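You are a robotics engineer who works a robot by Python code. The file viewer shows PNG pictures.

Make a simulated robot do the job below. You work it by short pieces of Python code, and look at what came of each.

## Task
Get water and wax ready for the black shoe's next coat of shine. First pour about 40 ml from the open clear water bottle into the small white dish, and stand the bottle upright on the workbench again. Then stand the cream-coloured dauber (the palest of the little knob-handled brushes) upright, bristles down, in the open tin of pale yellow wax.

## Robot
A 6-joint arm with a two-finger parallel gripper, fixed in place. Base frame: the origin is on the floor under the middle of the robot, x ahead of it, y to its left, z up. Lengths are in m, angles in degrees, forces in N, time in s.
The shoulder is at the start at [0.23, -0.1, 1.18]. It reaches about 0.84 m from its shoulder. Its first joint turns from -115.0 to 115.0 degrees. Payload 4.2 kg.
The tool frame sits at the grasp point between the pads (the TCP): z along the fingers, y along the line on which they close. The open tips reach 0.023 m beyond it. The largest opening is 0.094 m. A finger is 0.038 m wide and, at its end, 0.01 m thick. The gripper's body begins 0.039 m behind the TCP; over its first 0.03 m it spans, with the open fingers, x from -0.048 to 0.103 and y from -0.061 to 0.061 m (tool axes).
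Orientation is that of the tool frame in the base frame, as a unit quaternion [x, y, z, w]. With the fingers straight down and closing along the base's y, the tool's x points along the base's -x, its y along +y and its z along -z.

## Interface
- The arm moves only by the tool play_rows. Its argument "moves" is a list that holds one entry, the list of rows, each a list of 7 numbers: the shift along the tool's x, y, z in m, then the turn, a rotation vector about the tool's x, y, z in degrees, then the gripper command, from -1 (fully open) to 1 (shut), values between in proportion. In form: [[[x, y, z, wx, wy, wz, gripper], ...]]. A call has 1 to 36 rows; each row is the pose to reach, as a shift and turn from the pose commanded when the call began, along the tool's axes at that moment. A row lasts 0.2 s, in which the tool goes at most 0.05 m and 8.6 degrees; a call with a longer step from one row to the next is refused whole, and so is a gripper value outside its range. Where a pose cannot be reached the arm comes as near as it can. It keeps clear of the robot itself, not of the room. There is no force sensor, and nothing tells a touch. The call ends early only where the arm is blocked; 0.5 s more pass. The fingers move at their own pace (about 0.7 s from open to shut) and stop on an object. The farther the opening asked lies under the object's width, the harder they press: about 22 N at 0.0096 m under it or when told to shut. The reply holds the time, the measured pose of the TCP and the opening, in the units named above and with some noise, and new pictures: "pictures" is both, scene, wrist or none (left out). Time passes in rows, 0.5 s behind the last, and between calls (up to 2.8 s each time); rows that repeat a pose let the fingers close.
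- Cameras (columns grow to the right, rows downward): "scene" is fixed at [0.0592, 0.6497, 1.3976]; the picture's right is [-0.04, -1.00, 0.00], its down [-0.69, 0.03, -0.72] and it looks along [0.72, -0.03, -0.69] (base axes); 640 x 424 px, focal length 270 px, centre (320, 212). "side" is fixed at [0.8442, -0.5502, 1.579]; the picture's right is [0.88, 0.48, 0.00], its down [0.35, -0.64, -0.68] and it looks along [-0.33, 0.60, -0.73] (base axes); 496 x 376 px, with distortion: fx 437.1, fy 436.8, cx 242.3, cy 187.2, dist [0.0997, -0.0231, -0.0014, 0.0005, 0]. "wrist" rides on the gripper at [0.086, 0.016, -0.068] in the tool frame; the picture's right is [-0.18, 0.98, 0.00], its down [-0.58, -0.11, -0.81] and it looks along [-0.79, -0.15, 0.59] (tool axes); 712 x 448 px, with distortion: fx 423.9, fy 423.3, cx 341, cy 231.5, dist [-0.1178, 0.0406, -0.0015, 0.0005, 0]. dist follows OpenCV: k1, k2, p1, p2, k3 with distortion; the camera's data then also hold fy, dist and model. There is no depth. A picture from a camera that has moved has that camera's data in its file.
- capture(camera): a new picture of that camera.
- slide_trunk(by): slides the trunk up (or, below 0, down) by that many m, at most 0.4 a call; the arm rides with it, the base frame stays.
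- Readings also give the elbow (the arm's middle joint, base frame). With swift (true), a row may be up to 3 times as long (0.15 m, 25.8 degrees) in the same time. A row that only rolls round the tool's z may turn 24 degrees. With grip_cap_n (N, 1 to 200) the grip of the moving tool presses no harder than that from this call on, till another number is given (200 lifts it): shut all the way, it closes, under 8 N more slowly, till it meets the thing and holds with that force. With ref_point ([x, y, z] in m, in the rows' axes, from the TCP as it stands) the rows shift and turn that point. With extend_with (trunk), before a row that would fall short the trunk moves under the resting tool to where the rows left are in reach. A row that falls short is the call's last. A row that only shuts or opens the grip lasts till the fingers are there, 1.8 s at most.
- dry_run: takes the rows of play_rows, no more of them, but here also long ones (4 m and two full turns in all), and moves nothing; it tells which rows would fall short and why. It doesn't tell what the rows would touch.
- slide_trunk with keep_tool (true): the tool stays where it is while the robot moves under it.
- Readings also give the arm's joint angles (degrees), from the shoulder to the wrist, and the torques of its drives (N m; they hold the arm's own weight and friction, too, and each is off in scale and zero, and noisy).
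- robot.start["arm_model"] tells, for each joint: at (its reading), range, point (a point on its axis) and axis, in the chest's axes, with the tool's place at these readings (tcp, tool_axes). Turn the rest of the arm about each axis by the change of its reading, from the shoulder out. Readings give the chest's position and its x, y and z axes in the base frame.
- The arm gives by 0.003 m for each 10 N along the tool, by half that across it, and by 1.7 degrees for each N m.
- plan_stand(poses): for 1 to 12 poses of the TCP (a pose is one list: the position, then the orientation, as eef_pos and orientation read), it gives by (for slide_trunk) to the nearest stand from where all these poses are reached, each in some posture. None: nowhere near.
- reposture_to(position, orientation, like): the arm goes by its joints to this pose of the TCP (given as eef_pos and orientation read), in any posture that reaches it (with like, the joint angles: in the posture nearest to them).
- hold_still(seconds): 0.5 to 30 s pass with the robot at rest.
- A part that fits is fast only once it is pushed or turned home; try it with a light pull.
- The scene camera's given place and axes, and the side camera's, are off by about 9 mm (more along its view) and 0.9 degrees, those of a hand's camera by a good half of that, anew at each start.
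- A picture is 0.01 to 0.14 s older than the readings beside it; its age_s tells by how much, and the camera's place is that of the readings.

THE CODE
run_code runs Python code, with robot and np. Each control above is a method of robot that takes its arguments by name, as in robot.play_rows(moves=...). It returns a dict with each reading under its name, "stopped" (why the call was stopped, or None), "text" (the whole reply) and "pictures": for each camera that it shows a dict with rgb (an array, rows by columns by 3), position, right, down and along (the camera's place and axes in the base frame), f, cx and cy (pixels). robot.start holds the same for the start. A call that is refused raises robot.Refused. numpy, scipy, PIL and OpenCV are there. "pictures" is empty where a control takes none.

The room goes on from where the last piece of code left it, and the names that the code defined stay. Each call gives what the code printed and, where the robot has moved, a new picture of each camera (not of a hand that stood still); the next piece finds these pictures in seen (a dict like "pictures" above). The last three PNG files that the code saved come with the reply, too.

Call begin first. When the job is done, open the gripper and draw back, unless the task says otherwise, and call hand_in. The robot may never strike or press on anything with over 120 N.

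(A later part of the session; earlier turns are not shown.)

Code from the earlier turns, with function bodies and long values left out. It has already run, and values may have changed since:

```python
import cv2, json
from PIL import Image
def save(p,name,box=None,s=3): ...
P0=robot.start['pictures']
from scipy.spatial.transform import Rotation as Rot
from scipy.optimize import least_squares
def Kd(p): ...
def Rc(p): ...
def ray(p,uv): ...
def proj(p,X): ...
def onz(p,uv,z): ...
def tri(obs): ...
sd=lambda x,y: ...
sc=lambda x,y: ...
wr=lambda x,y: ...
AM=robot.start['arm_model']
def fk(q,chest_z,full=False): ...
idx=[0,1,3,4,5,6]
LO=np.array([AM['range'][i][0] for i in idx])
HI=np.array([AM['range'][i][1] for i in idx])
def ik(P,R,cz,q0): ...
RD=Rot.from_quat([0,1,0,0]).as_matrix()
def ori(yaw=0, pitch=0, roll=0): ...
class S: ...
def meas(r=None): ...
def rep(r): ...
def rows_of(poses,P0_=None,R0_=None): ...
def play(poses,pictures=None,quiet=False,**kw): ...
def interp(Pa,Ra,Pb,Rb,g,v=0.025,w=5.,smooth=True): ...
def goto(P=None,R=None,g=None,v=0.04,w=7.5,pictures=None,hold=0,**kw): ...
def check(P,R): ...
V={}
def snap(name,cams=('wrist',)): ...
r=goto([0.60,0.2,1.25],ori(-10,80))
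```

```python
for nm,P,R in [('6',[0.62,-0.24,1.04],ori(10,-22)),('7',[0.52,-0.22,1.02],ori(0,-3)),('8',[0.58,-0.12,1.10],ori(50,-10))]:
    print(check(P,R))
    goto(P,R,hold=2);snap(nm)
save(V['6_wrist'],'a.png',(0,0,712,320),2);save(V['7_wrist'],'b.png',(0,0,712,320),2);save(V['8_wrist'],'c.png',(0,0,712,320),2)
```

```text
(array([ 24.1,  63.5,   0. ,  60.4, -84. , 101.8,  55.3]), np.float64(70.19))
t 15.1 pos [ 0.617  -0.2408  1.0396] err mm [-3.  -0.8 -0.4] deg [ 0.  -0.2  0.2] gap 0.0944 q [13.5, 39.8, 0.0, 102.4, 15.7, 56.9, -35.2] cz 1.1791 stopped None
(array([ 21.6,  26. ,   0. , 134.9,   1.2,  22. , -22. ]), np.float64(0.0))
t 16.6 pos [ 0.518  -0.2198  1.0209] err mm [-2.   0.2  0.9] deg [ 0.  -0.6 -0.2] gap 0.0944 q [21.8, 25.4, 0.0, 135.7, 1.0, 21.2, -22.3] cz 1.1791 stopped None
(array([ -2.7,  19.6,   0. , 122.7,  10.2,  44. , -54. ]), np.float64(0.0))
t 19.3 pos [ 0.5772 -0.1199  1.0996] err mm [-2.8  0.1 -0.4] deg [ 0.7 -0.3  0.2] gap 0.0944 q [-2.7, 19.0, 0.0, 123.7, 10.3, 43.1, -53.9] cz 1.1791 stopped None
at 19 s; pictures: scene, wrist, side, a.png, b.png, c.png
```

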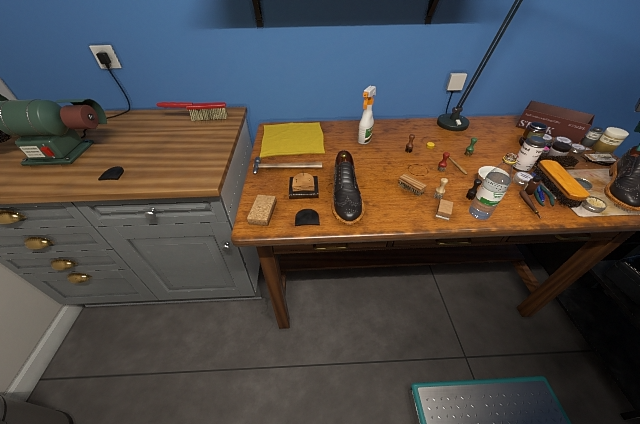

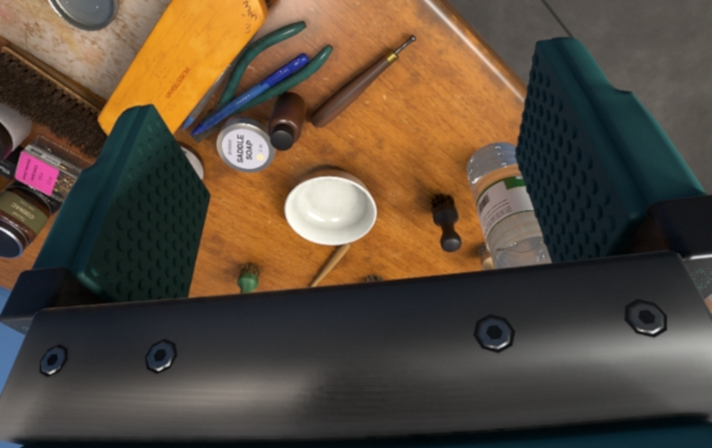

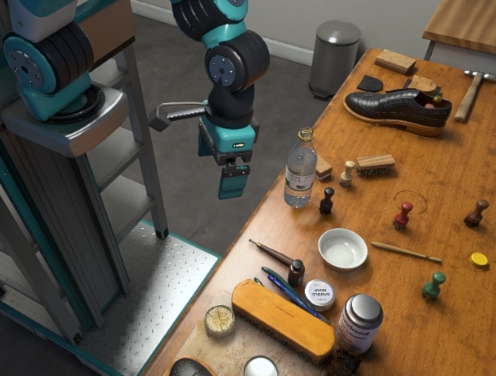

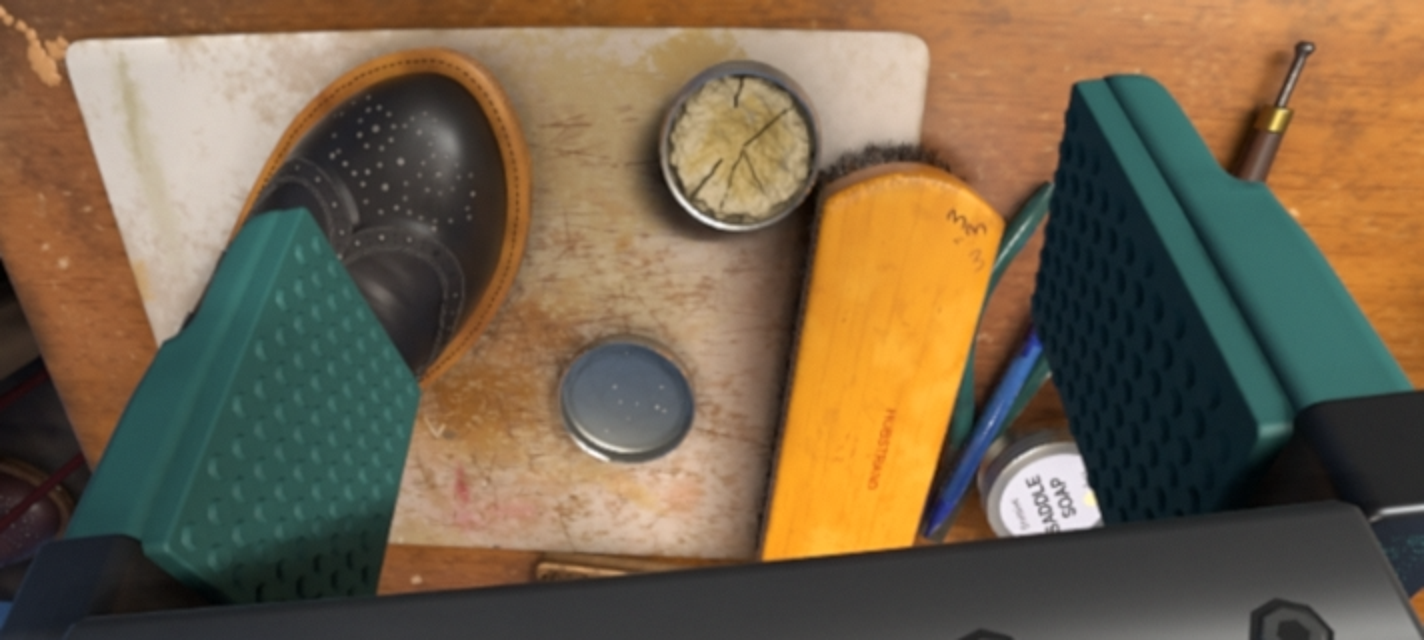

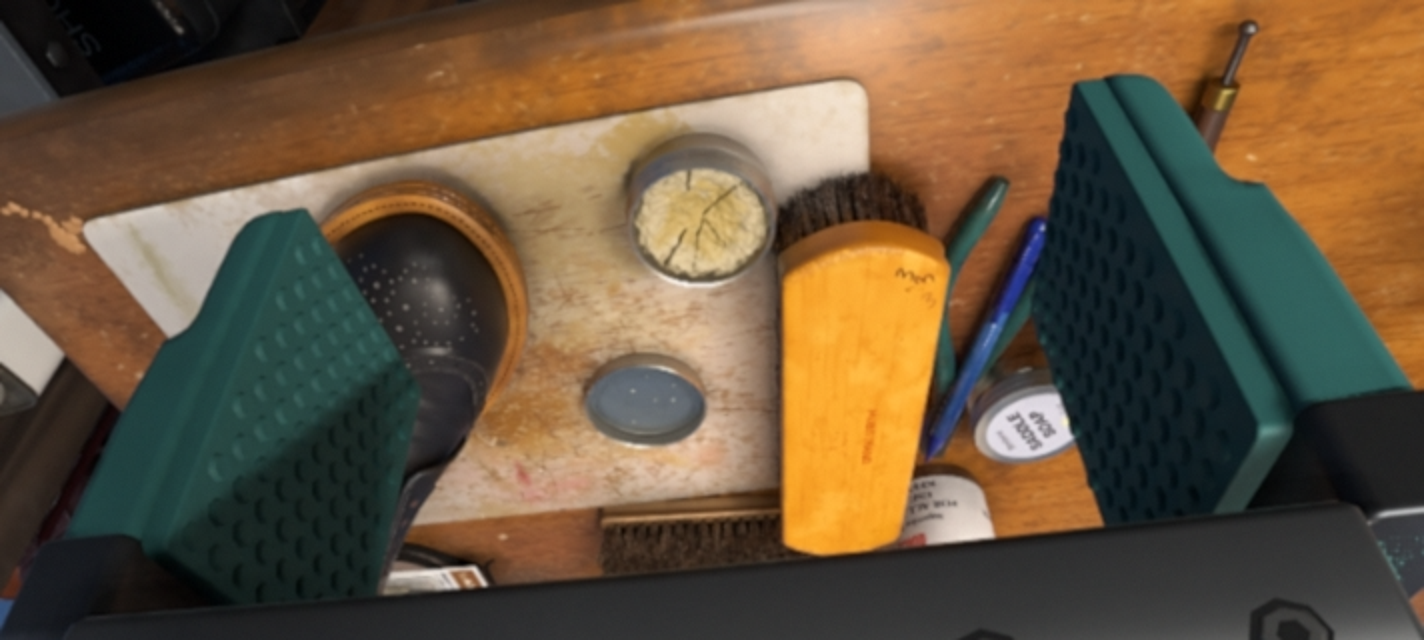

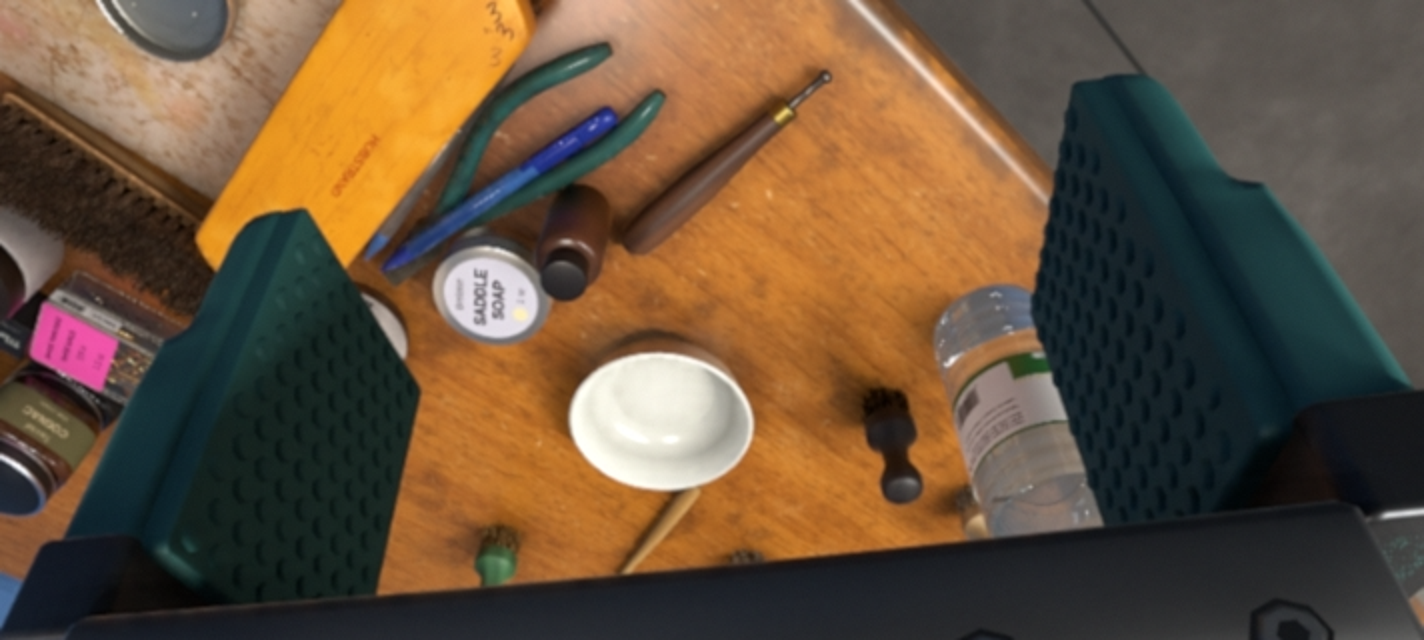

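```python
V['side']=P0['side'];V['scene']=P0['scene']
def W(n,x,y): return (f'{n}_wrist',((x+.5)/2-.5,(y+.5)/2-.5))
def SD(x,y): return ('side',(170+(x+.5)/4-.5,100+(y+.5)/4-.5))
def SC(x,y): return ('scene',(380+(x+.5)/5-.5,80+(y+.5)/5-.5))
OBS={'cap':[SD(1235,636),SC(253,320),W(0,616,515),W(3,886,504),W(4,895,492)],
'ring':[SD(962,408),SC(190,449),W(0,703,362)],
'creamtop':[SD(720,262),SC(322,504),W(0,613,262),W(3,956,164)],
'redtop':[SD(948,428),SC(332,376),W(0,573,451),W(3,877,411),W(4,995,383)],
'blacktop':[SD(636,367),SC(489,510),W(0,410,276),W(4,1001,98),W(8,901,483)],
'greentop':[SD(1076,711),SC(472,302),W(0,427,544),W(3,699,546),W(4,722,491)],
'browntop':[SD(1250,417),SC(160,285),W(0,732,541),W(3,1035,512)],
'awltip':[SD(321,562),SC(800,688),W(0,39,90),W(3,334,68),W(6,1304,48),W(7,1248,29),W(8,825,77)],
'awlbrass':[SD(356,579),SC(784,662),W(0,68,132),W(3,356,113),W(6,1273,119),W(7,1219,97),W(8,783,115)],
'mouth':[SD(545,123),SC(656,380),W(3,674,267),W(4,1256,84)],
'dish':[SD(692,592),W(3,596,333),W(4,733,204),W(5,702,175),W(8,661,421)],
'tin':[SD(198,877),SC(1075,612),W(6,739,149),W(7,702,218),W(3,97,265)],
'lid':[W(6,627,402),W(7,645,403),W(4,129,130)],
'smallbottle':[SD(511,657),SC(787,490),W(4,498,125),W(8,563,279)],
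'soapdot':[SD(611,740),W(3,455,362),W(4,537,192),W(5,454,161),W(8,520,315)],
'stickneck':[SD(1030,629),W(3,803,441),W(4,852,402),W(5,874,511)],
'sticktip':[SD(806,574),W(0,449,360),W(3,727,334),W(4,845,256),W(5,857,287)],
'crack':[W(6,745,146),W(7,706,213)],
'speck':[W(6,416,580),W(7,502,537),W(4,53,303)],
'matred':[W(6,462,485),W(7,521,473),W(4,45,215)],
'pentip':[W(6,930,535),W(7,931,456),W(4,418,233),W(8,386,268)],
}
def corr(p,x):
    q=dict(p);R=Rc(p);R2=R@Rot.from_rotvec(np.radians(x[3:6])).as_matrix()
    q['position']=np.array(p['position'])+R@x[:3];q['right'],q['down'],q['along']=R2.T
    return q
# finger corners seen from wrist camera
p=V['0_wrist'];Pt,Rt=p['tcp']
fc=np.array([[.019,-.0472,.023],[-.019,-.0472,.023],[.019,.0472,.023],[-.019,.0472,.023]])
print(proj(p,Pt+fc@Rt.T)*2)
def BA(OBS,verbose=True):
    names=list(OBS);views=sorted({v for o in OBS.values() for v,_ in o if 'wrist' in v})
    X0=np.array([tri([(V[v],uv) for v,uv in OBS[n]])[0] for n in names])
    def cams(x):
        C={'side':corr(V['side'],x[6:12]),'scene':corr(V['scene'],x[12:18])}
        for i,v in enumerate(views): C[v]=corr(V[v],x[:6]+x[18+6*i:24+6*i])
        return C
    nv=18+6*len(views)
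    sig=np.r_[[.003]*2,.005,[.4]*3,[.006]*2,.01,[.7]*3,[.006]*2,.01,[.7]*3,np.tile([.0004]*3+[.08]*3,len(views))]
    def f(x):
        C=cams(x);X=x[nv:].reshape(-1,3);res=[x[:nv]/sig]
        for n,Xi in zip(names,X):
            for v,uv in OBS[n]: res.append((proj(C[v],Xi)[0]-uv)/0.6)
        return np.concatenate(res)
    s=least_squares(f,np.r_[np.zeros(nv),X0.ravel()],loss='soft_l1',x_scale=np.r_[sig,np.full(X0.size,.002)])
    C=cams(s.x);X=dict(zip(names,s.x[nv:].reshape(-1,3)))
    if verbose:
        print('wrist',s.x[:6],'side',s.x[6:12],'scene',s.x[12:18])
        for n in names: print(n,X[n],[float(np.round(np.linalg.norm(proj(C[v],X[n])[0]-uv),1)) for v,uv in OBS[n]])
    return {'wrist':s.x[:6],'side':s.x[6:12],'scene':s.x[12:18]},C,X
CX,C,X=BA(OBS)
print(proj(corr(p,CX['wrist']),Pt+fc@Rt.T)*2)
```

```text
[[ 325.577   264.6038]
 [ 434.5872  430.3313]
 [1027.8685  156.3857]
 [ 996.9893  362.5647]]
wrist [-0.0014  0.0032  0.0096 -0.5106  0.2203  0.1383] side [ 0.0029 -0.001  -0.0024  0.2472  0.519  -0.1991] scene [-0.0009  0.0039 -0.0063 -0.8584  0.1831  0.5904]
cap [1.0273 0.1481 0.8093] [0.2, 0.6, 0.2, 0.3, 0.2]
ring [0.8683 0.2485 0.798 ] [0.3, 0.3, 0.2]
creamtop [0.7156 0.2277 0.8654] [0.4, 0.2, 0.3, 0.4]
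redtop [0.8636 0.1637 0.8644] [0.3, 0.3, 0.2, 0.2, 0.3]
blacktop [0.7044 0.1239 0.8642] [0.4, 0.2, 0.6, 0.3, 0.6]
greentop [0.9586 0.0189 0.8638] [0.1, 0.4, 0.2, 0.3, 0.4]
browntop [0.9987 0.2482 0.8633] [0.4, 0.2, 0.7, 0.3]
awltip [ 0.5951 -0.041   0.8075] [0.2, 0.3, 0.5, 0.3, 0.4, 0.3, 0.3]
awlbrass [ 0.6188 -0.044   0.8083] [0.9, 0.9, 0.4, 0.1, 0.3, 0.9, 1.1]
mouth [0.6301 0.1281 1.0075] [0.4, 0.5, 0.3, 0.2]
dish [0.7775 0.0192 0.8309] [1.2, 0.4, 0.6, 0.4, 1.5]
tin [ 0.6335 -0.2357  0.822 ] [0.3, 0.8, 0.5, 1.7, 2.1]
lid [ 0.7413 -0.2805  0.8119] [0.6, 0.7, 0.3]
smallbottle [ 0.7194 -0.0818  0.8611] [0.1, 0.2, 0.2, 0.3]
soapdot [ 0.7746 -0.0771  0.8237] [0.2, 0.2, 0.1, 0.1, 0.3]
stickneck [0.9377 0.104  0.8063] [0.4, 0.4, 0.4, 0.2]
sticktip [0.8268 0.0839 0.804 ] [0.6, 0.4, 0.4, 0.6, 0.3]
crack [ 0.6337 -0.2338  0.8171] [0.2, 0.3]
speck [ 0.8598 -0.3987  0.799 ] [0.1, 0.3, 0.2]
matred [ 0.7945 -0.363   0.8027] [0.2, 0.3, 0.1]
pentip [ 0.8    -0.1433  0.8185] [1.7, 1.5, 1.2, 1.1]
[[ 300.6983  215.5643]
 [ 422.0276  401.4029]
 [1068.96     90.5266]
 [1026.093   325.1099]]
at 19 s; pictures: none, as the robot has not moved
```

```python
def cam(n):
    p=V[n] if isinstance(n,str) else n
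    k='wrist' if p['rgb'].shape[1]==712 else ('side' if p['rgb'].shape[1]==496 else 'scene')
    return corr(p,CX[k])
def check(P,R,verbose=False,q=None,cz=None,start=None):
    Pa,Ra=start if start else (S.P,S.R)
    ps=interp(Pa,Ra,np.array(P,float),R,S.g,0.02,4,False)
    q=np.array(S.last['joint angles'] if q is None else q);cz=S.last['chest position'][2] if cz is None else cz;mx=0
    for p,r,g in ps:
        q,e=ik(p,r,cz,q);mx=max(mx,e)
    return np.round(q,1),round(float(mx),2)
# candidates
B=np.array([0.630,0.128])
for yaw in [0,20,35,50,70]:
  for d,z in [(0.15,0.97),(0.12,0.92)]:
    h=np.array([np.cos(np.radians(yaw-10)),np.sin(np.radians(yaw-10))])
    P=np.r_[B-d*h,z]
    q,e=check(P,ori(yaw,48));print(yaw,P,q,e,fk(q,1.18,True)[2][[3,4,5]].round(2).tolist())
```

```text
0 [0.4823 0.154  0.97  ] [-76.4  50.4   0.  140.4  49.2 -17.3  89.1] 7.97 [[0.3, 0.18, 1.37], [0.3, 0.18, 1.14], [0.35, 0.15, 1.09]]
0 [0.5118 0.1488 0.92  ] [-70.5  60.2   0.  134.6  50.2 -24.3  88.4] 0.0 [[0.34, 0.2, 1.32], [0.33, 0.18, 1.09], [0.38, 0.15, 1.04]]
20 [0.4823 0.102  0.97  ] [-65.6  51.6   0.  147.   46.2 -39.8  71.4] 41.56 [[0.35, 0.17, 1.37], [0.34, 0.13, 1.14], [0.38, 0.1, 1.09]]
20 [0.5118 0.1072 0.92  ] [-63.4  67.5   0.  147.   64.3 -55.5  92.1] 12.74 [[0.38, 0.2, 1.28], [0.34, 0.11, 1.07], [0.39, 0.06, 1.04]]
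35 [0.4941 0.0646 0.97  ] [-26.3  47.1   0.  147.  -11.2 -55.2 -15.7] 56.38 [[0.48, 0.02, 1.39], [0.46, 0.01, 1.16], [0.44, 0.02, 1.08]]
35 [0.5212 0.0773 0.92  ] [-20.6  60.2   0.  147.  -29.8 -70.7 -38.4] 15.5 [[0.53, 0.01, 1.32], [0.46, -0.01, 1.1], [0.42, 0.01, 1.04]]
50 [0.5151 0.0316 0.97  ] [  7.3  52.9   0.  147.  -49.9 -31.7 -82.7] 36.17 [[0.53, -0.14, 1.36], [0.48, -0.13, 1.13], [0.47, -0.07, 1.08]]
50 [0.5381 0.0509 0.92  ] [  4.3  66.5   0.  146.4 -61.7 -46.7 -96.4] 0.0 [[0.56, -0.13, 1.29], [0.47, -0.12, 1.07], [0.45, -0.05, 1.04]]
70 [ 0.555  -0.0019  0.97  ] [ 16.9  50.3   0.  140.5 -48.8  -9.5 -96. ] 0.0 [[0.51, -0.19, 1.38], [0.5, -0.18, 1.14], [0.51, -0.13, 1.09]]
70 [0.57   0.0241 0.92  ] [ 11.2  60.    0.  133.8 -49.7 -15.7 -94.6] 0.0 [[0.55, -0.16, 1.32], [0.53, -0.16, 1.09], [0.52, -0.1, 1.04]]
at 19 s; pictures: none, as the robot has not moved
```

```python
rng=np.random.default_rng(0)
def iks(P,R,cz,n=8):
    out=[]
    az=-np.degrees(np.arctan2(P[1]+.1,P[0]-.23))
    for i in range(n):
        q0=np.zeros(7);q0[idx]=rng.uniform(LO,HI)*0.8;q0[0]=az;q0[1]=rng.uniform(20,90);q0[3]=rng.uniform(60,130)
        q,e=ik(np.array(P,float),R,cz,q0)
        if e<0.1 and not any(np.abs(q-o).max()<2 for o in out): out.append(q)
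    return out
import time;t0=time.time()
for cz in [0.85,1.0,1.15,1.3]:
  for yaw in [-10,15,40]:
    for roll in [0,180]:
        s=iks([0.630,0.128,0.90],ori(yaw,90,roll),cz,5)
        print(cz,yaw,roll,[np.round(q[idx]).astype(int).tolist() for q in s])
print(time.time()-t0)
```

```text
0.85 -10 0 []
0.85 -10 180 []
0.85 15 0 [[-53, 28, 140, 76, -50, 72]]
0.85 15 180 [[-53, 28, 140, 76, -50, -108]]
0.85 40 0 [[-9, 27, 141, -71, -57, -68]]
0.85 40 180 [[-9, 27, 141, -71, -57, 112]]
1.0 -10 0 []
1.0 -10 180 []
1.0 15 0 [[-27, 52, 138, -51, -106, -50]]
1.0 15 180 [[-27, 52, 138, -51, -106, 130]]
1.0 40 0 [[-33, 50, 138, 39, -101, 38]]
1.0 40 180 [[-33, 50, 138, 39, -101, -142]]
1.15 -10 0 []
1.15 -10 180 []
1.15 15 0 [[-29, 78, 121, -38, -114, -36]]
1.15 15 180 [[-29, 78, 121, -38, -114, 144]]
1.15 40 0 [[-30, 76, 122, 28, -111, 26]]
1.15 40 180 [[-30, 76, 122, 28, -111, -154]]
1.3 -10 0 []
1.3 -10 180 []
1.3 15 0 [[-29, 102, 94, -41, -111, -39]]
1.3 15 180 [[-29, 102, 94, -41, -111, 141]]
1.3 40 0 [[-31, 101, 96, 29, -109, 28]]
1.3 40 180 [[-31, 101, 96, 29, -109, -152]]
4.090230941772461
at 19 s; pictures: none, as the robot has not moved
```

```python
for nm,P,R in [('9',[0.545,-0.01,1.0],ori(68,48)),('10',[0.545,-0.01,0.925],ori(68,48))]:
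    q,e=check(P,R);print(q,e);assert e<1
    goto(P,R,hold=3);snap(nm)
save(V['9_wrist'],'a.png',(180,0,540,300),4);save(V['10_wrist'],'b.png',(180,0,540,300),4)
```

```text
[ 19.1  44.1   0.  144.9 -48.6  -8.1 -94.8] 0.0
t 22.6 pos [ 0.5414 -0.011   0.9996] err mm [-3.6 -1.  -0.4] deg [ 0.2  0.2 -0.2] gap 0.0944 q [19.4, 44.0, 0.0, 145.6, -48.4, -8.6, -95.8] cz 1.1791 stopped None
[  19.4   60.1    0.   139.5  -50.2  -14.8 -103.2] 0.0
t 23.9 pos [ 0.5439 -0.0116  0.9257] err mm [-1.1 -1.6  0.7] deg [ 0.2 -0.3 -0.2] gap 0.0944 q [19.9, 60.2, 0.0, 139.8, -50.5, -14.9, -104.1] cz 1.1791 stopped None
at 24 s; pictures: scene, wrist, side, a.png, b.png
```

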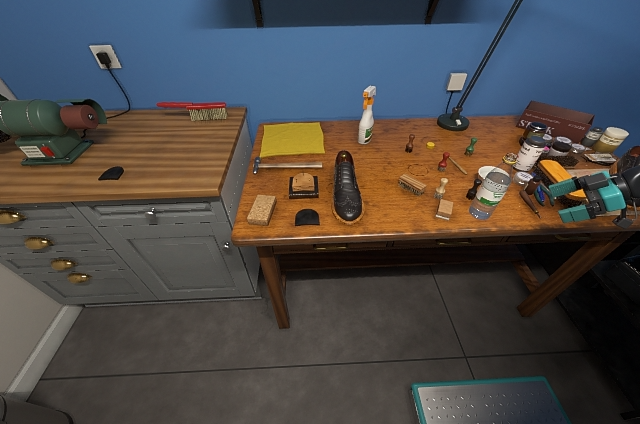

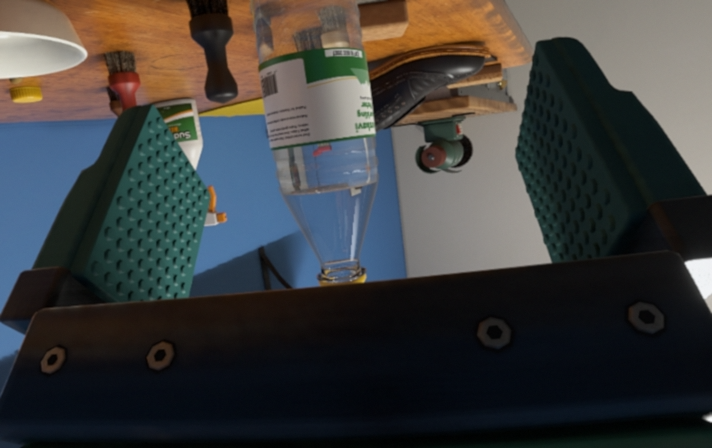

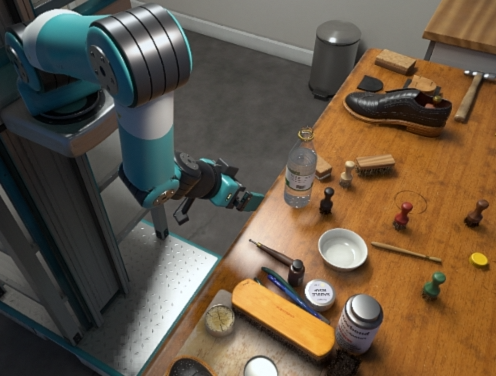

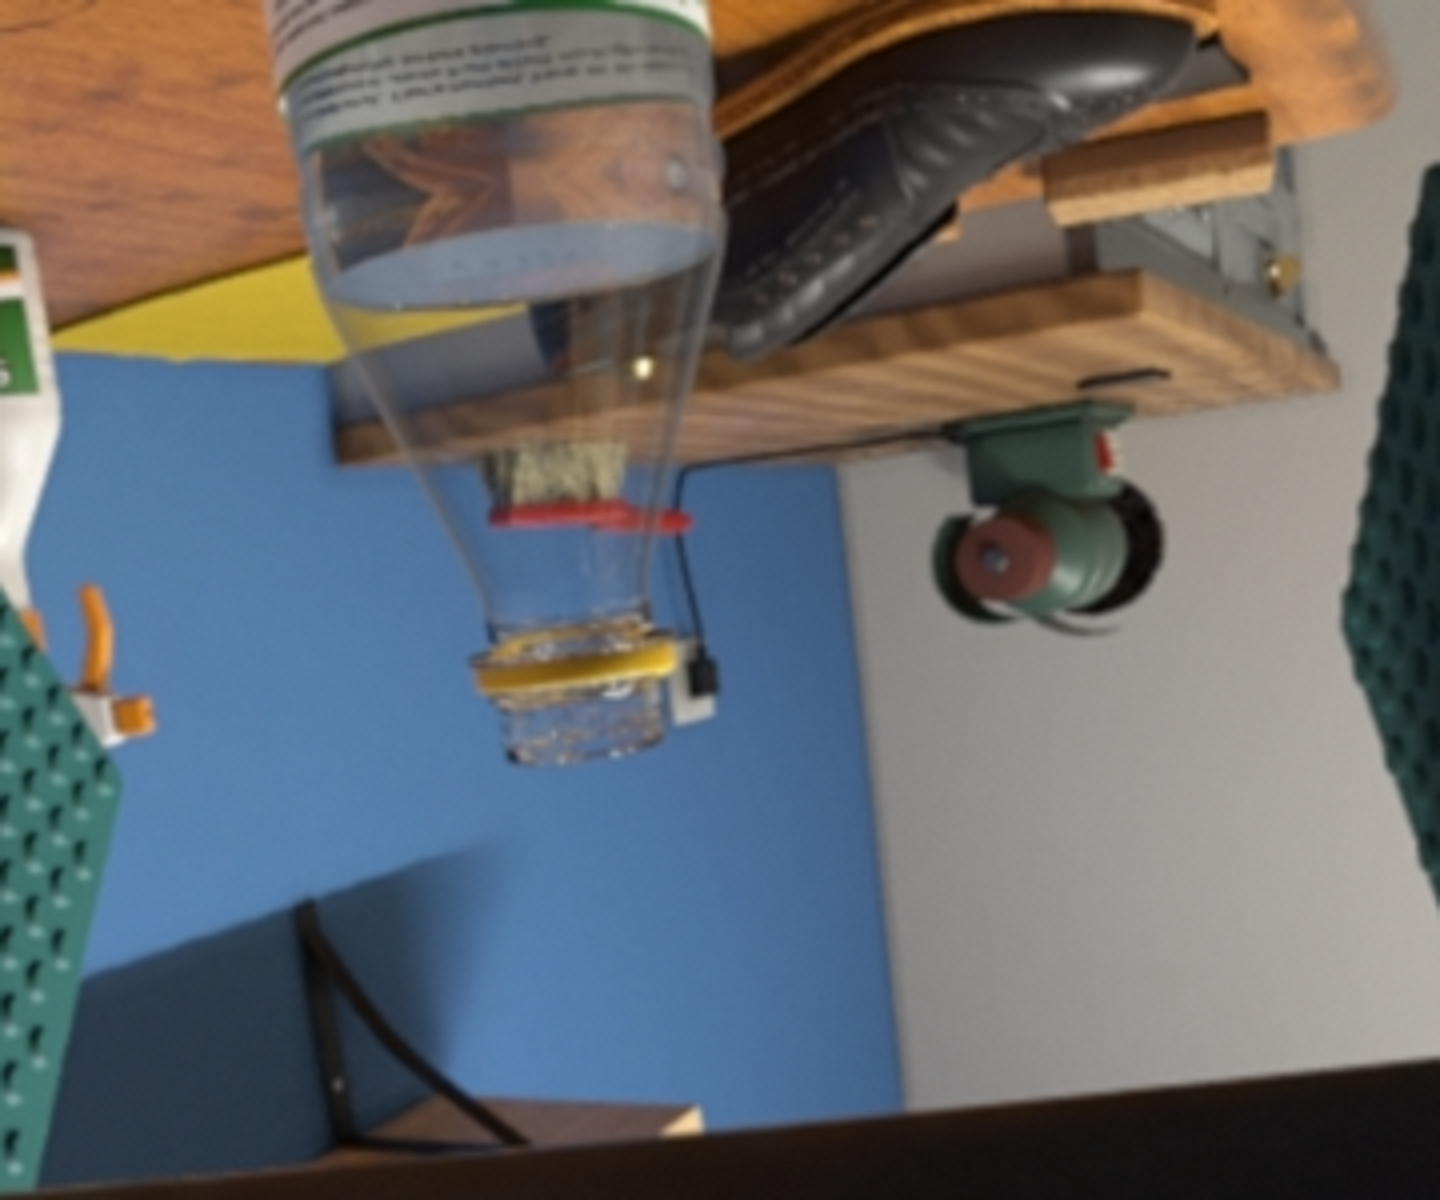

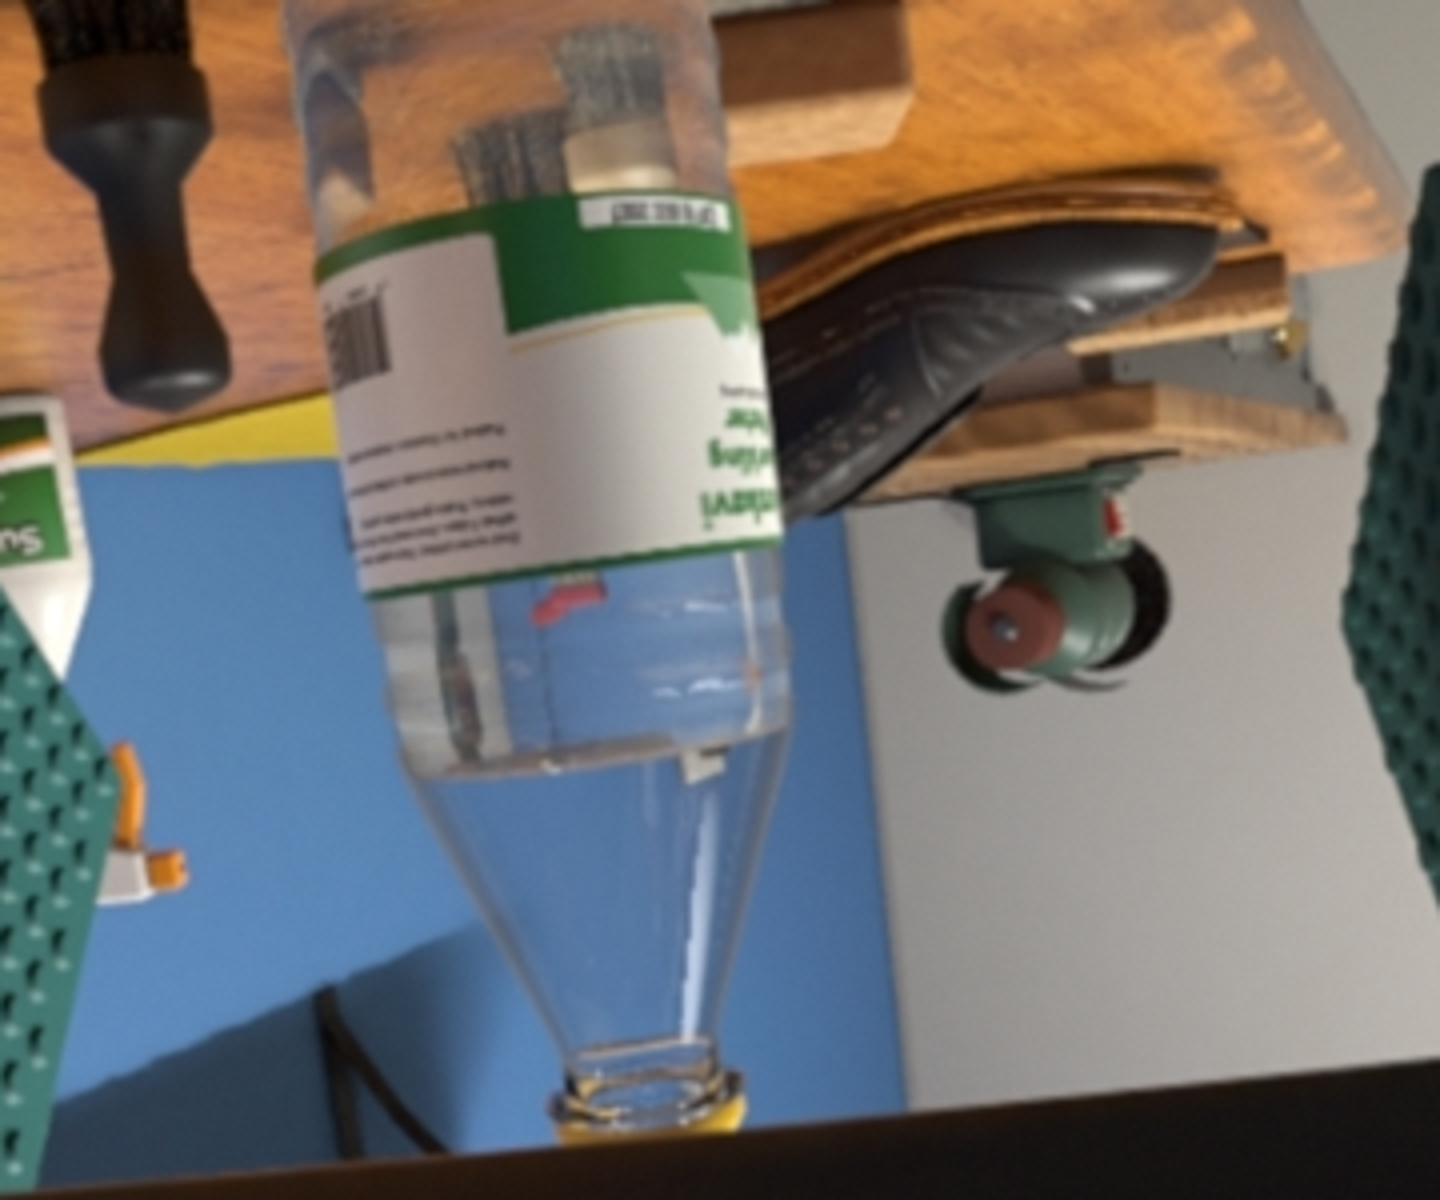

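```python
from PIL import ImageDraw
def rect(p,O,U,Vv,ur,vr,s=5000,grid=0.01,lab=True):
    us=np.arange(ur[0],ur[1],1/s);vs=np.arange(vr[1],vr[0],-1/s)
    G=O+us[None,:,None]*U+vs[:,None,None]*Vv
    K,d=Kd(p);Xc=(G.reshape(-1,3)-p['position'])@Rc(p)
    x=Xc[:,0]/Xc[:,2];y=Xc[:,1]/Xc[:,2];r2=x*x+y*y;k=1+d[0]*r2+d[1]*r2*r2
    xd=x*k+2*d[2]*x*y+d[3]*(r2+2*x*x);yd=y*k+d[2]*(r2+2*y*y)+2*d[3]*x*y
    m=np.stack([K[0,0]*xd+K[0,2],K[1,1]*yd+K[1,2]],1).reshape(len(vs),len(us),2).astype(np.float32)
    raw=cv2.remap(np.asarray(p['rgb']).astype(np.uint8),m[...,0],m[...,1],cv2.INTER_CUBIC)
    if not grid: return raw
    im=Image.fromarray(raw);dr=ImageDraw.Draw(im)
    for u in np.arange(np.ceil(ur[0]/grid),ur[1]/grid)*grid:
        for v in np.arange(np.ceil(vr[0]/grid),vr[1]/grid)*grid:
            x,y=(u-ur[0])*s,(vr[1]-v)*s;dr.line([x-2,y,x+2,y],fill=(255,0,255));dr.line([x,y-2,x,y+2],fill=(255,0,255))
        dr.text(((u-ur[0])*s-8,2),'%d'%round(u*1000),fill=(255,255,0))
    for v in np.arange(np.ceil(vr[0]/grid),vr[1]/grid)*grid: dr.text((1,(vr[1]-v)*s-5),'%d'%round(v*1000),fill=(255,255,0))
    return np.array(im)
def vplane(p,xy,ur,vr,s=5000,**k):
    d=np.array(xy)-p['position'][:2];d/=np.linalg.norm(d)
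    return rect(p,np.r_[xy,0.],np.array([d[1],-d[0],0]),np.array([0,0,1.]),ur,vr,s,**k)
ims=[vplane(cam(n),B,(-.05,.05),(.785,1.02)) for n in ['9_wrist','10_wrist']]
Image.fromarray(np.hstack(ims)).save('a.png')
print(cam('9_wrist')['position'],cam('10_wrist')['position'])
D=np.array([0.7775,0.0192])
Image.fromarray(np.hstack([rect(cam(n),np.array([0,0,0.831]),np.array([1.,0,0]),np.array([0,1.,0]),(.72,.835),(-.04,.08),4000) for n in ['3_wrist','5_wrist','8_wrist']])).save('b.png')
Image.fromarray(vplane(cam('10_wrist'),D,(-.06,.06),(.785,.86),8000)).save('c.png')
```

```text
[ 0.4926 -0.0988  0.9851] [ 0.4933 -0.0987  0.911 ]
at 24 s; pictures: a.png, b.png, c.png
```

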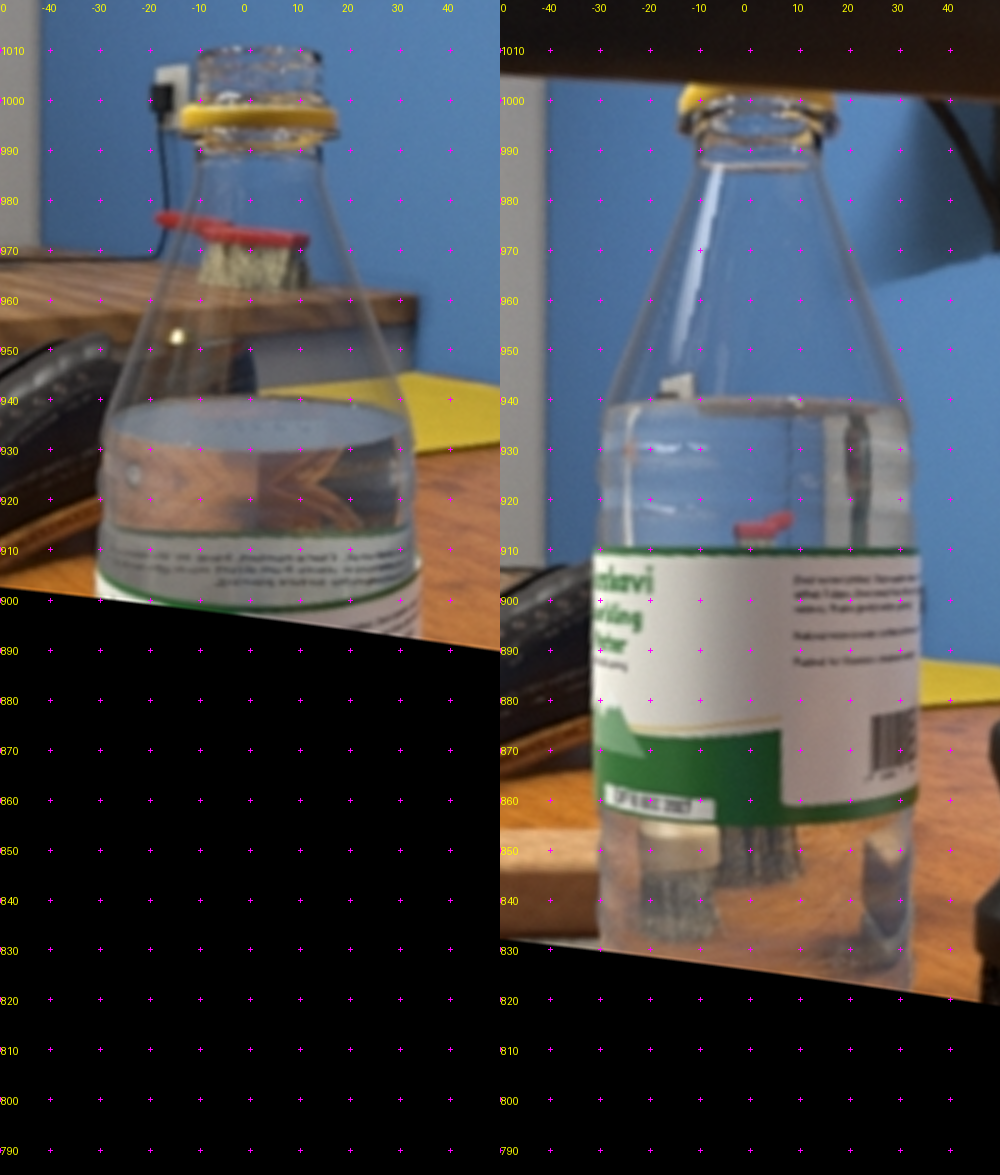

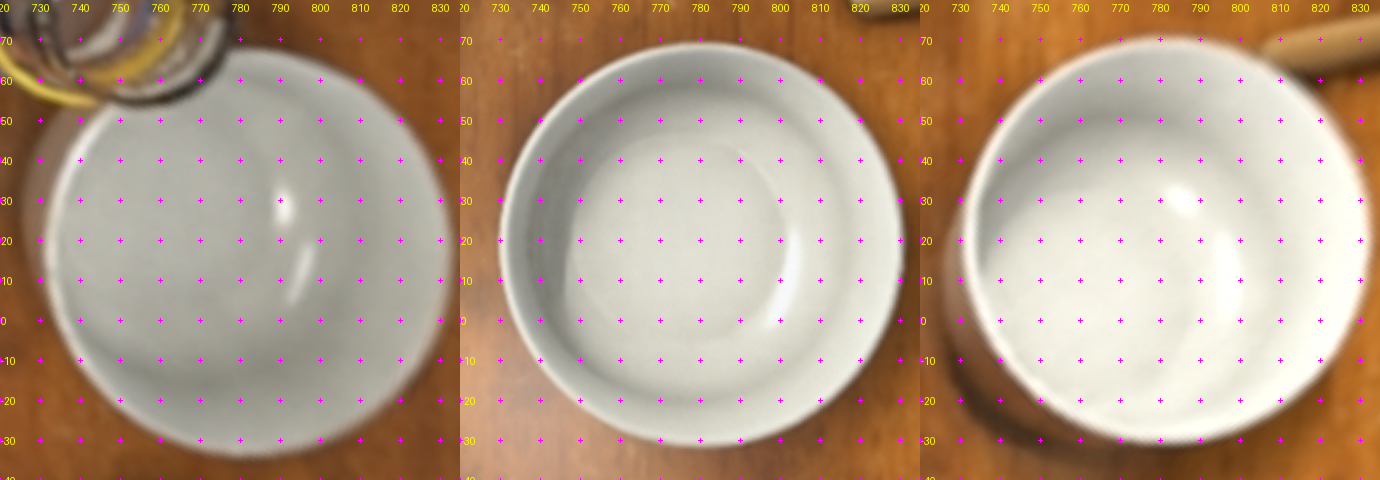

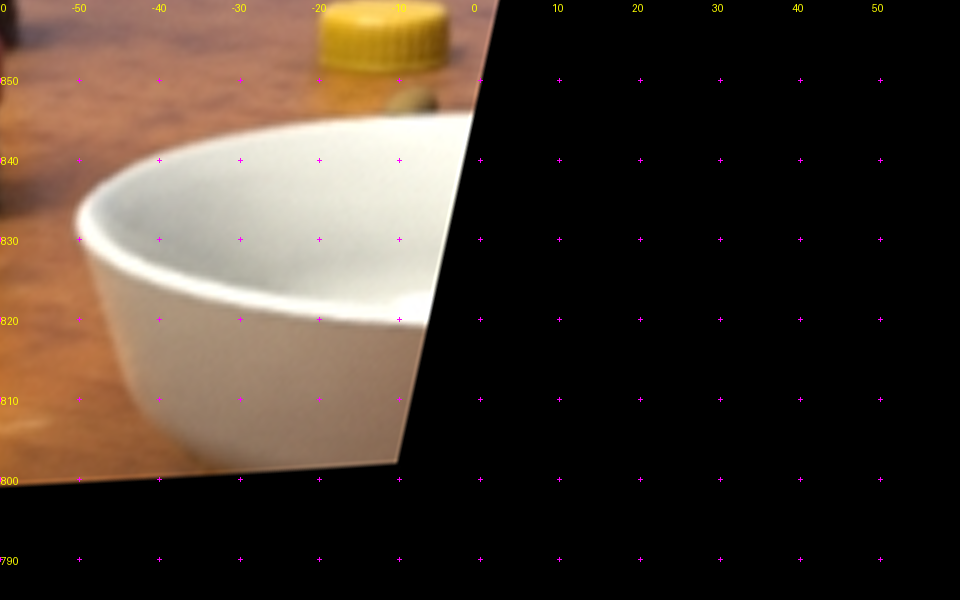

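```python
D=np.array([0.781,0.019]);B=np.array([0.6315,0.1272]);ZT=0.800
prof_z=np.array([0.002,0.010,0.130,0.137,0.150,0.170,0.187,0.212]);prof_r=np.array([0.026,0.031,0.031,0.0298,0.0255,0.018,0.0118,0.011])
zz=np.linspace(0.002,0.212,841);rr=np.interp(zz,prof_z,prof_r);dz=zz[1]-zz[0]
def vol_up(h): return float(np.sum(np.pi*rr**2*np.clip((h-zz)/dz+.5,0,1))*dz*1e6)
def vol_tilt(th,head=0.,com=False):
    t=np.radians(th)
    lev=0.212*np.cos(t)-0.011*np.sin(t)+head
    # height = z cos t - u sin t < lev  -> u > (z cos t - lev)/sin t
    a=np.clip((zz*np.cos(t)-lev)/np.sin(t)/rr,-1,1)
    A=rr**2*(np.arccos(a)-a*np.sqrt(1-a*a))
    if com: return float((A*zz).sum()/A.sum())
    return float(A.sum()*dz*1e6)
V0=vol_up(0.137);print(V0,vol_up(0.212),vol_up(0.124))
for th in range(60,86,1): print(th,round(V0-vol_tilt(th),1),round(V0-vol_tilt(th,0.002),1),round(V0-vol_tilt(th,0.004),1),'com',round(vol_tilt(th,0,True),3),'lip over lowest',round(0.212*np.cos(np.radians(th))+0.021*np.sin(np.radians(th)),3))
```

```text
403.3464461341798 486.8903523110276 364.9060373565769
60 -73.8 -76.5 -78.6 com 0.083 lip over lowest 0.124
61 -72.7 -75.8 -78.2 com 0.083 lip over lowest 0.121
62 -71.3 -74.9 -77.7 com 0.083 lip over lowest 0.118
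63 -69.5 -73.7 -76.9 com 0.083 lip over lowest 0.115
64 -67.4 -72.1 -75.9 com 0.082 lip over lowest 0.112
65 -65.0 -70.2 -74.6 com 0.082 lip over lowest 0.109
66 -62.2 -67.9 -72.8 com 0.081 lip over lowest 0.105
67 -59.1 -65.2 -70.7 com 0.081 lip over lowest 0.102
68 -55.5 -62.2 -68.2 com 0.08 lip over lowest 0.099
69 -51.4 -58.7 -65.3 com 0.08 lip over lowest 0.096
70 -46.9 -54.8 -61.9 com 0.079 lip over lowest 0.092
71 -41.7 -50.3 -58.1 com 0.079 lip over lowest 0.089
72 -35.9 -45.2 -53.7 com 0.078 lip over lowest 0.085
73 -29.2 -39.3 -48.6 com 0.077 lip over lowest 0.082
74 -21.6 -32.6 -42.8 com 0.077 lip over lowest 0.079
75 -12.8 -24.8 -36.0 com 0.076 lip over lowest 0.075
76 -2.7 -15.9 -28.1 com 0.075 lip over lowest 0.072
77 9.2 -5.4 -18.9 com 0.074 lip over lowest 0.068
78 23.1 7.0 -8.0 com 0.073 lip over lowest 0.065
79 39.5 21.8 5.1 com 0.073 lip over lowest 0.061
80 58.0 39.1 20.8 com 0.073 lip over lowest 0.057
81 78.0 58.1 38.7 com 0.073 lip over lowest 0.054
82 99.0 78.6 58.3 com 0.073 lip over lowest 0.05
83 120.8 99.9 79.1 com 0.073 lip over lowest 0.047
84 143.1 121.9 100.7 com 0.073 lip over lowest 0.043
85 165.6 144.3 122.9 com 0.074 lip over lowest 0.039
at 24 s; pictures: none, as the robot has not moved
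```

```python
HG=0.082  # grasp height on the bottle
def hv(y): return np.array([np.cos(np.radians(y)),np.sin(np.radians(y)),0.])
def pourpose(th,h,lip):
    R=ori(h,90-th,180)   # tool x along bottle axis (up), tool z toward the pouring side
    return np.array(lip)-R@np.array([0.212-HG,0,0.011]),R
for cz in [0.70,0.76,0.82,0.88]:
  for gy in [20,24]:
    G=np.r_[B,ZT+HG];Rg=ori(gy,90,180)
    s=iks(G-0.075*hv(gy),Rg,cz,4)
    if not s: print(cz,gy,'none');continue
    q=s[0];cur=(G-0.075*hv(gy),Rg);print('cz',cz,'gy',gy,q[idx].round())
    for P,R in [(G,Rg),(G+[0,0,.05],Rg),(np.array([.665,.02,.93]),ori(8,90,180)),pourpose(45,3,[.755,.019,1.0]),pourpose(80,0,[.775,.019,.87])]:
        q,e=check(P,R,q=q,cz=cz,start=cur);cur=(P,R);print('    ',P.round(3),q[idx].round(),e)
```

```text
0.7 20 none
cz 0.7 gy 24 [ -46.  -13.  144.   27.  -37. -163.]
     [0.632 0.127 0.882] [ -38.   -2.  132.   17.  -39. -169.] 0.0
     [0.632 0.127 0.932] [ -37.   -6.  126.   16.  -29. -172.] 1.66
     [0.665 0.02  0.93 ] [ -26.   -7.  127.   20.  -29. -170.] 0.51
     [0.655 0.014 0.916] [ -23.   -5.  104.   15.   36. -172.] 12.13
     [0.645 0.019 0.858] [ -19.    9.   89.   11.   72. -171.] 11.07
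0.76 20 none
0.76 24 none
0.82 20 none
0.82 24 none
0.88 20 none
0.88 24 none
at 24 s; pictures: none, as the robot has not moved
```

```python
for cz in [0.62,0.68,0.74,0.80]:
  for gy in [8,14,19]:
    G=np.r_[B,ZT+HG];Rg=ori(gy,90,180)
    s=iks(G-0.04*hv(gy),Rg,cz,4)
    if not s: print(cz,gy,'none');continue
    q=s[0];cur=(G-0.04*hv(gy),Rg);print('cz',cz,'gy',gy,q[idx].round())
    for P,R in [(G,Rg),(G+[0,0,.05],Rg),(np.array([.675,.04,.93]),ori(-4,90,180)),pourpose(45,-10,[.765,.019,1.0]),pourpose(80,-12,[.775,.019,.87])]:
        q,e=check(P,R,q=q,cz=cz,start=cur);cur=(P,R);print('    ',P.round(3),q[idx].round(),e)
```

```text
cz 0.62 gy 8 [ -60.   -6.  122.   55.  -16. -159.]
     [0.632 0.127 0.882] [ -52.   -2.  117.   47.  -18. -162.] 0.0
     [0.632 0.127 0.932] [ -52.   -4.  109.   45.  -11. -169.] 0.0
     [0.675 0.04  0.93 ] [ -40.   -3.  109.   45.  -11. -169.] 0.0
     [0.667 0.036 0.916] [ -32.    1.   85.   35.   47. -172.] 30.71
     [0.648 0.046 0.858] [ -25.   12.   70.   28.   86. -172.] 29.99
cz 0.62 gy 14 [ -54.  -10.  125.   43.  -19. -163.]
     [0.632 0.127 0.882] [ -48.   -5.  119.   36.  -20. -166.] 0.0
     [0.632 0.127 0.932] [ -47.   -7.  112.   34.  -12. -172.] 0.0
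     [0.675 0.04  0.93 ] [ -40.   -3.  109.   45.  -11. -169.] 0.0
     [0.667 0.036 0.916] [ -32.    1.   85.   35.   47. -172.] 30.71
     [0.648 0.046 0.858] [ -25.   12.   70.   28.   86. -172.] 29.99
cz 0.62 gy 19 [ -48.  -13.  126.   31.  -21. -168.]
     [0.632 0.127 0.882] [ -42.   -7.  121.   25.  -22. -170.] 0.0
     [0.632 0.127 0.932] [ -43.   -8.  113.   26.  -14. -172.] 6.6
     [0.675 0.04  0.93 ] [ -40.   -3.  109.   45.  -11. -169.] 3.85
     [0.667 0.036 0.916] [ -32.    1.   85.   35.   47. -172.] 30.71
     [0.648 0.046 0.858] [ -25.   12.   70.   28.   86. -172.] 29.99
cz 0.68 gy 8 [ -61.   -1.  131.   60.  -23. -146.]
     [0.632 0.127 0.882] [ -53.    3.  125.   52.  -26. -151.] 0.0
     [0.632 0.127 0.932] [ -53.   -1.  119.   48.  -19. -160.] 0.0
     [0.675 0.04  0.93 ] [ -40.   -0.  118.   48.  -20. -160.] 0.0
     [0.667 0.036 0.916] [ -34.    2.   94.   39.   40. -172.] 8.65
     [0.648 0.046 0.858] [ -27.   13.   80.   30.   77. -171.] 8.47
cz 0.68 gy 14 [ -55.   -5.  133.   48.  -28. -152.]
     [0.632 0.127 0.882] [ -48.   -0.  127.   41.  -30. -157.] 0.0
     [0.632 0.127 0.932] [ -48.   -4.  121.   37.  -22. -164.] 0.0
     [0.675 0.04  0.93 ] [ -40.   -0.  118.   48.  -20. -160.] 0.0
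     [0.667 0.036 0.916] [ -34.    2.   94.   39.   40. -172.] 8.65
     [0.648 0.046 0.858] [ -27.   13.   80.   30.   77. -171.] 8.47
cz 0.68 gy 19 [ -49.   -8.  135.   36.  -32. -159.]
     [0.632 0.127 0.882] [ -43.   -2.  129.   29.  -33. -163.] 0.0
     [0.632 0.127 0.932] [ -42.   -6.  122.   26.  -24. -169.] 0.0
     [0.675 0.04  0.93 ] [ -40.   -0.  118.   48.  -20. -160.] 0.0
     [0.667 0.036 0.916] [ -34.    2.   94.   39.   40. -172.] 8.65
     [0.648 0.046 0.858] [ -27.   13.   80.   30.   77. -171.] 8.47
cz 0.74 gy 8 [ -62.    8.  138.   68.  -30. -129.]
     [0.632 0.127 0.882] [ -54.   11.  132.   60.  -33. -136.] 0.0
     [0.632 0.127 0.932] [ -54.    4.  126.   53.  -27. -148.] 0.0
     [0.675 0.04  0.93 ] [ -41.    5.  126.   53.  -28. -149.] 0.0
     [0.667 0.036 0.916] [ -34.    3.  103.   36.   33. -167.] 0.0
     [0.648 0.046 0.858] [ -24.   12.   92.   15.   67. -158.] 0.0
cz 0.74 gy 14 [ -57.    5.  141.   59.  -37. -136.]
     [0.632 0.127 0.882] [ -50.    8.  134.   50.  -39. -143.] 0.0
     [0.632 0.127 0.932] [ -49.    1.  129.   42.  -32. -155.] 0.0
     [0.675 0.04  0.93 ] [ -41.    5.  126.   53.  -28. -149.] 0.0
     [0.667 0.036 0.916] [ -34.    3.  103.   36.   33. -167.] 0.0
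     [0.648 0.046 0.858] [ -24.   12.   92.   15.   67. -158.] 0.0
cz 0.74 gy 19 [ -51.    1.  142.   46.  -43. -145.]
     [0.632 0.127 0.882] [ -45.    5.  135.   38.  -44. -152.] 0.0
     [0.632 0.127 0.932] [ -44.   -1.  130.   30.  -35. -162.] 0.0
     [0.675 0.04  0.93 ] [ -41.    5.  126.   53.  -28. -149.] 0.0
     [0.667 0.036 0.916] [ -34.    3.  103.   36.   33. -167.] 0.0
     [0.648 0.046 0.858] [ -24.   12.   92.   15.   67. -158.] 0.0
cz 0.8 gy 8 [ -63.   22.  144.   80.  -34. -108.]
     [0.632 0.127 0.882] [ -56.   22.  136.   72.  -39. -118.] 0.0
     [0.632 0.127 0.932] [ -55.   13.  133.   62.  -34. -134.] 0.0
     [0.675 0.04  0.93 ] [ -42.   14.  132.   61.  -35. -134.] 0.0
     [0.667 0.036 0.916] [ -33.    5.  112.   32.   23. -160.] 0.0
     [0.648 0.046 0.858] [ -23.   14.  101.   10.   56. -154.] 0.0
cz 0.8 gy 14 [ -59.   20.  146.   76.  -43. -109.]
     [0.632 0.127 0.882] [ -52.   20.  138.   65.  -47. -122.] 0.0
     [0.632 0.127 0.932] [ -50.   10.  135.   52.  -41. -140.] 0.0
     [0.675 0.04  0.93 ] [ -42.   14.  132.   61.  -35. -134.] 0.0
     [0.667 0.036 0.916] [ -33.    5.  112.   32.   23. -160.] 0.0
     [0.648 0.046 0.858] [ -23.   14.  101.   10.   56. -154.] 0.0
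0.8 19 none
at 24 s; pictures: none, as the robot has not moved
```

```python
def simplan(steps):
    q=np.array(S.last['joint angles']);cz=S.last['chest position'][2];cur=(S.P,S.R)
    for st in steps:
        if np.isscalar(st):
            mx=0
            for c in np.linspace(cz,st,12): q,e=ik(*cur,c,q);mx=max(mx,e)
            cz=st;print('trunk',cz,q[idx].round(),round(mx,2))
        else:
            q,e=check(st[0],st[1],q=q,cz=cz,start=cur);cur=(np.array(st[0],float),st[1]);print(np.round(st[0],3),q[idx].round(),e,fk(q,cz,True)[2][[3,4,5]].round(2).tolist())
gy=12;G=np.r_[B,ZT+HG];Rg=ori(gy,90,180)
steps=[([0.56,-0.03,1.04],ori(68,30)),([0.56,-0.03,1.04],ori(120,0)),([0.57,-0.02,1.02],ori(-10,20,180)),1.0,([0.60,-0.02,1.02],ori(-5,55,180)),0.76,([0.60,-0.01,1.02],ori(0,90,180)),([0.56,0.0,1.0],ori(0,90,180)),(G-0.075*hv(gy)+[0,0,.11],Rg),(G-0.05*hv(gy),Rg),(G,Rg)]
simplan(steps)
```

```text
[ 0.56 -0.03  1.04] [ 10.  26. 140. -29.   6. -72.] 0.0 [[0.42, -0.13, 1.48], [0.51, -0.15, 1.26], [0.53, -0.11, 1.19]]
[ 0.56 -0.03  1.04] [ -12.   24.  132.   -0.   24. -108.] 0.0 [[0.4, -0.06, 1.48], [0.53, -0.04, 1.29], [0.56, -0.03, 1.22]]
[ 0.57 -0.02  1.02] [ -20.   26.  140.   10.   -4. -150.] 0.0 [[0.4, -0.04, 1.48], [0.49, -0.0, 1.26], [0.51, -0.01, 1.19]]
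trunk 1.0 [ -21.   -1.  130.   12.   33. -157.] 0.0
[ 0.6  -0.02  1.02] [ -31.    1.  145.   30.  -13. -150.] 0.0 [[0.27, -0.08, 1.35], [0.4, 0.01, 1.18], [0.46, -0.01, 1.12]]
trunk 0.76 [ -32.  -16.  112.   33.   30. -172.] 14.23
[ 0.6  -0.01  1.02] [ -39.  -18.  132.   42.  -18. -164.] 11.05 [[0.17, -0.15, 1.1], [0.35, -0.0, 1.04], [0.42, -0.01, 1.02]]
[0.56 0.   1.  ] [ -56.  -18.  139.   61.  -17. -153.] 7.56 [[0.19, -0.16, 1.1], [0.31, 0.02, 1.01], [0.39, 0.01, 1.0]]
[0.558 0.112 0.992] [ -64.  -10.  133.   57.  -19. -153.] 2.5 [[0.22, -0.12, 1.11], [0.31, 0.07, 1.01], [0.39, 0.07, 0.99]]
[0.583 0.117 0.882] [ -61.   10.  144.   69.  -36. -124.] 0.0 [[0.28, -0.02, 1.1], [0.34, 0.1, 0.91], [0.41, 0.08, 0.88]]
[0.632 0.127 0.882] [ -52.   12.  135.   58.  -40. -135.] 0.0 [[0.3, -0.01, 1.09], [0.39, 0.11, 0.92], [0.46, 0.09, 0.88]]
at 24 s; pictures: none, as the robot has not moved
```

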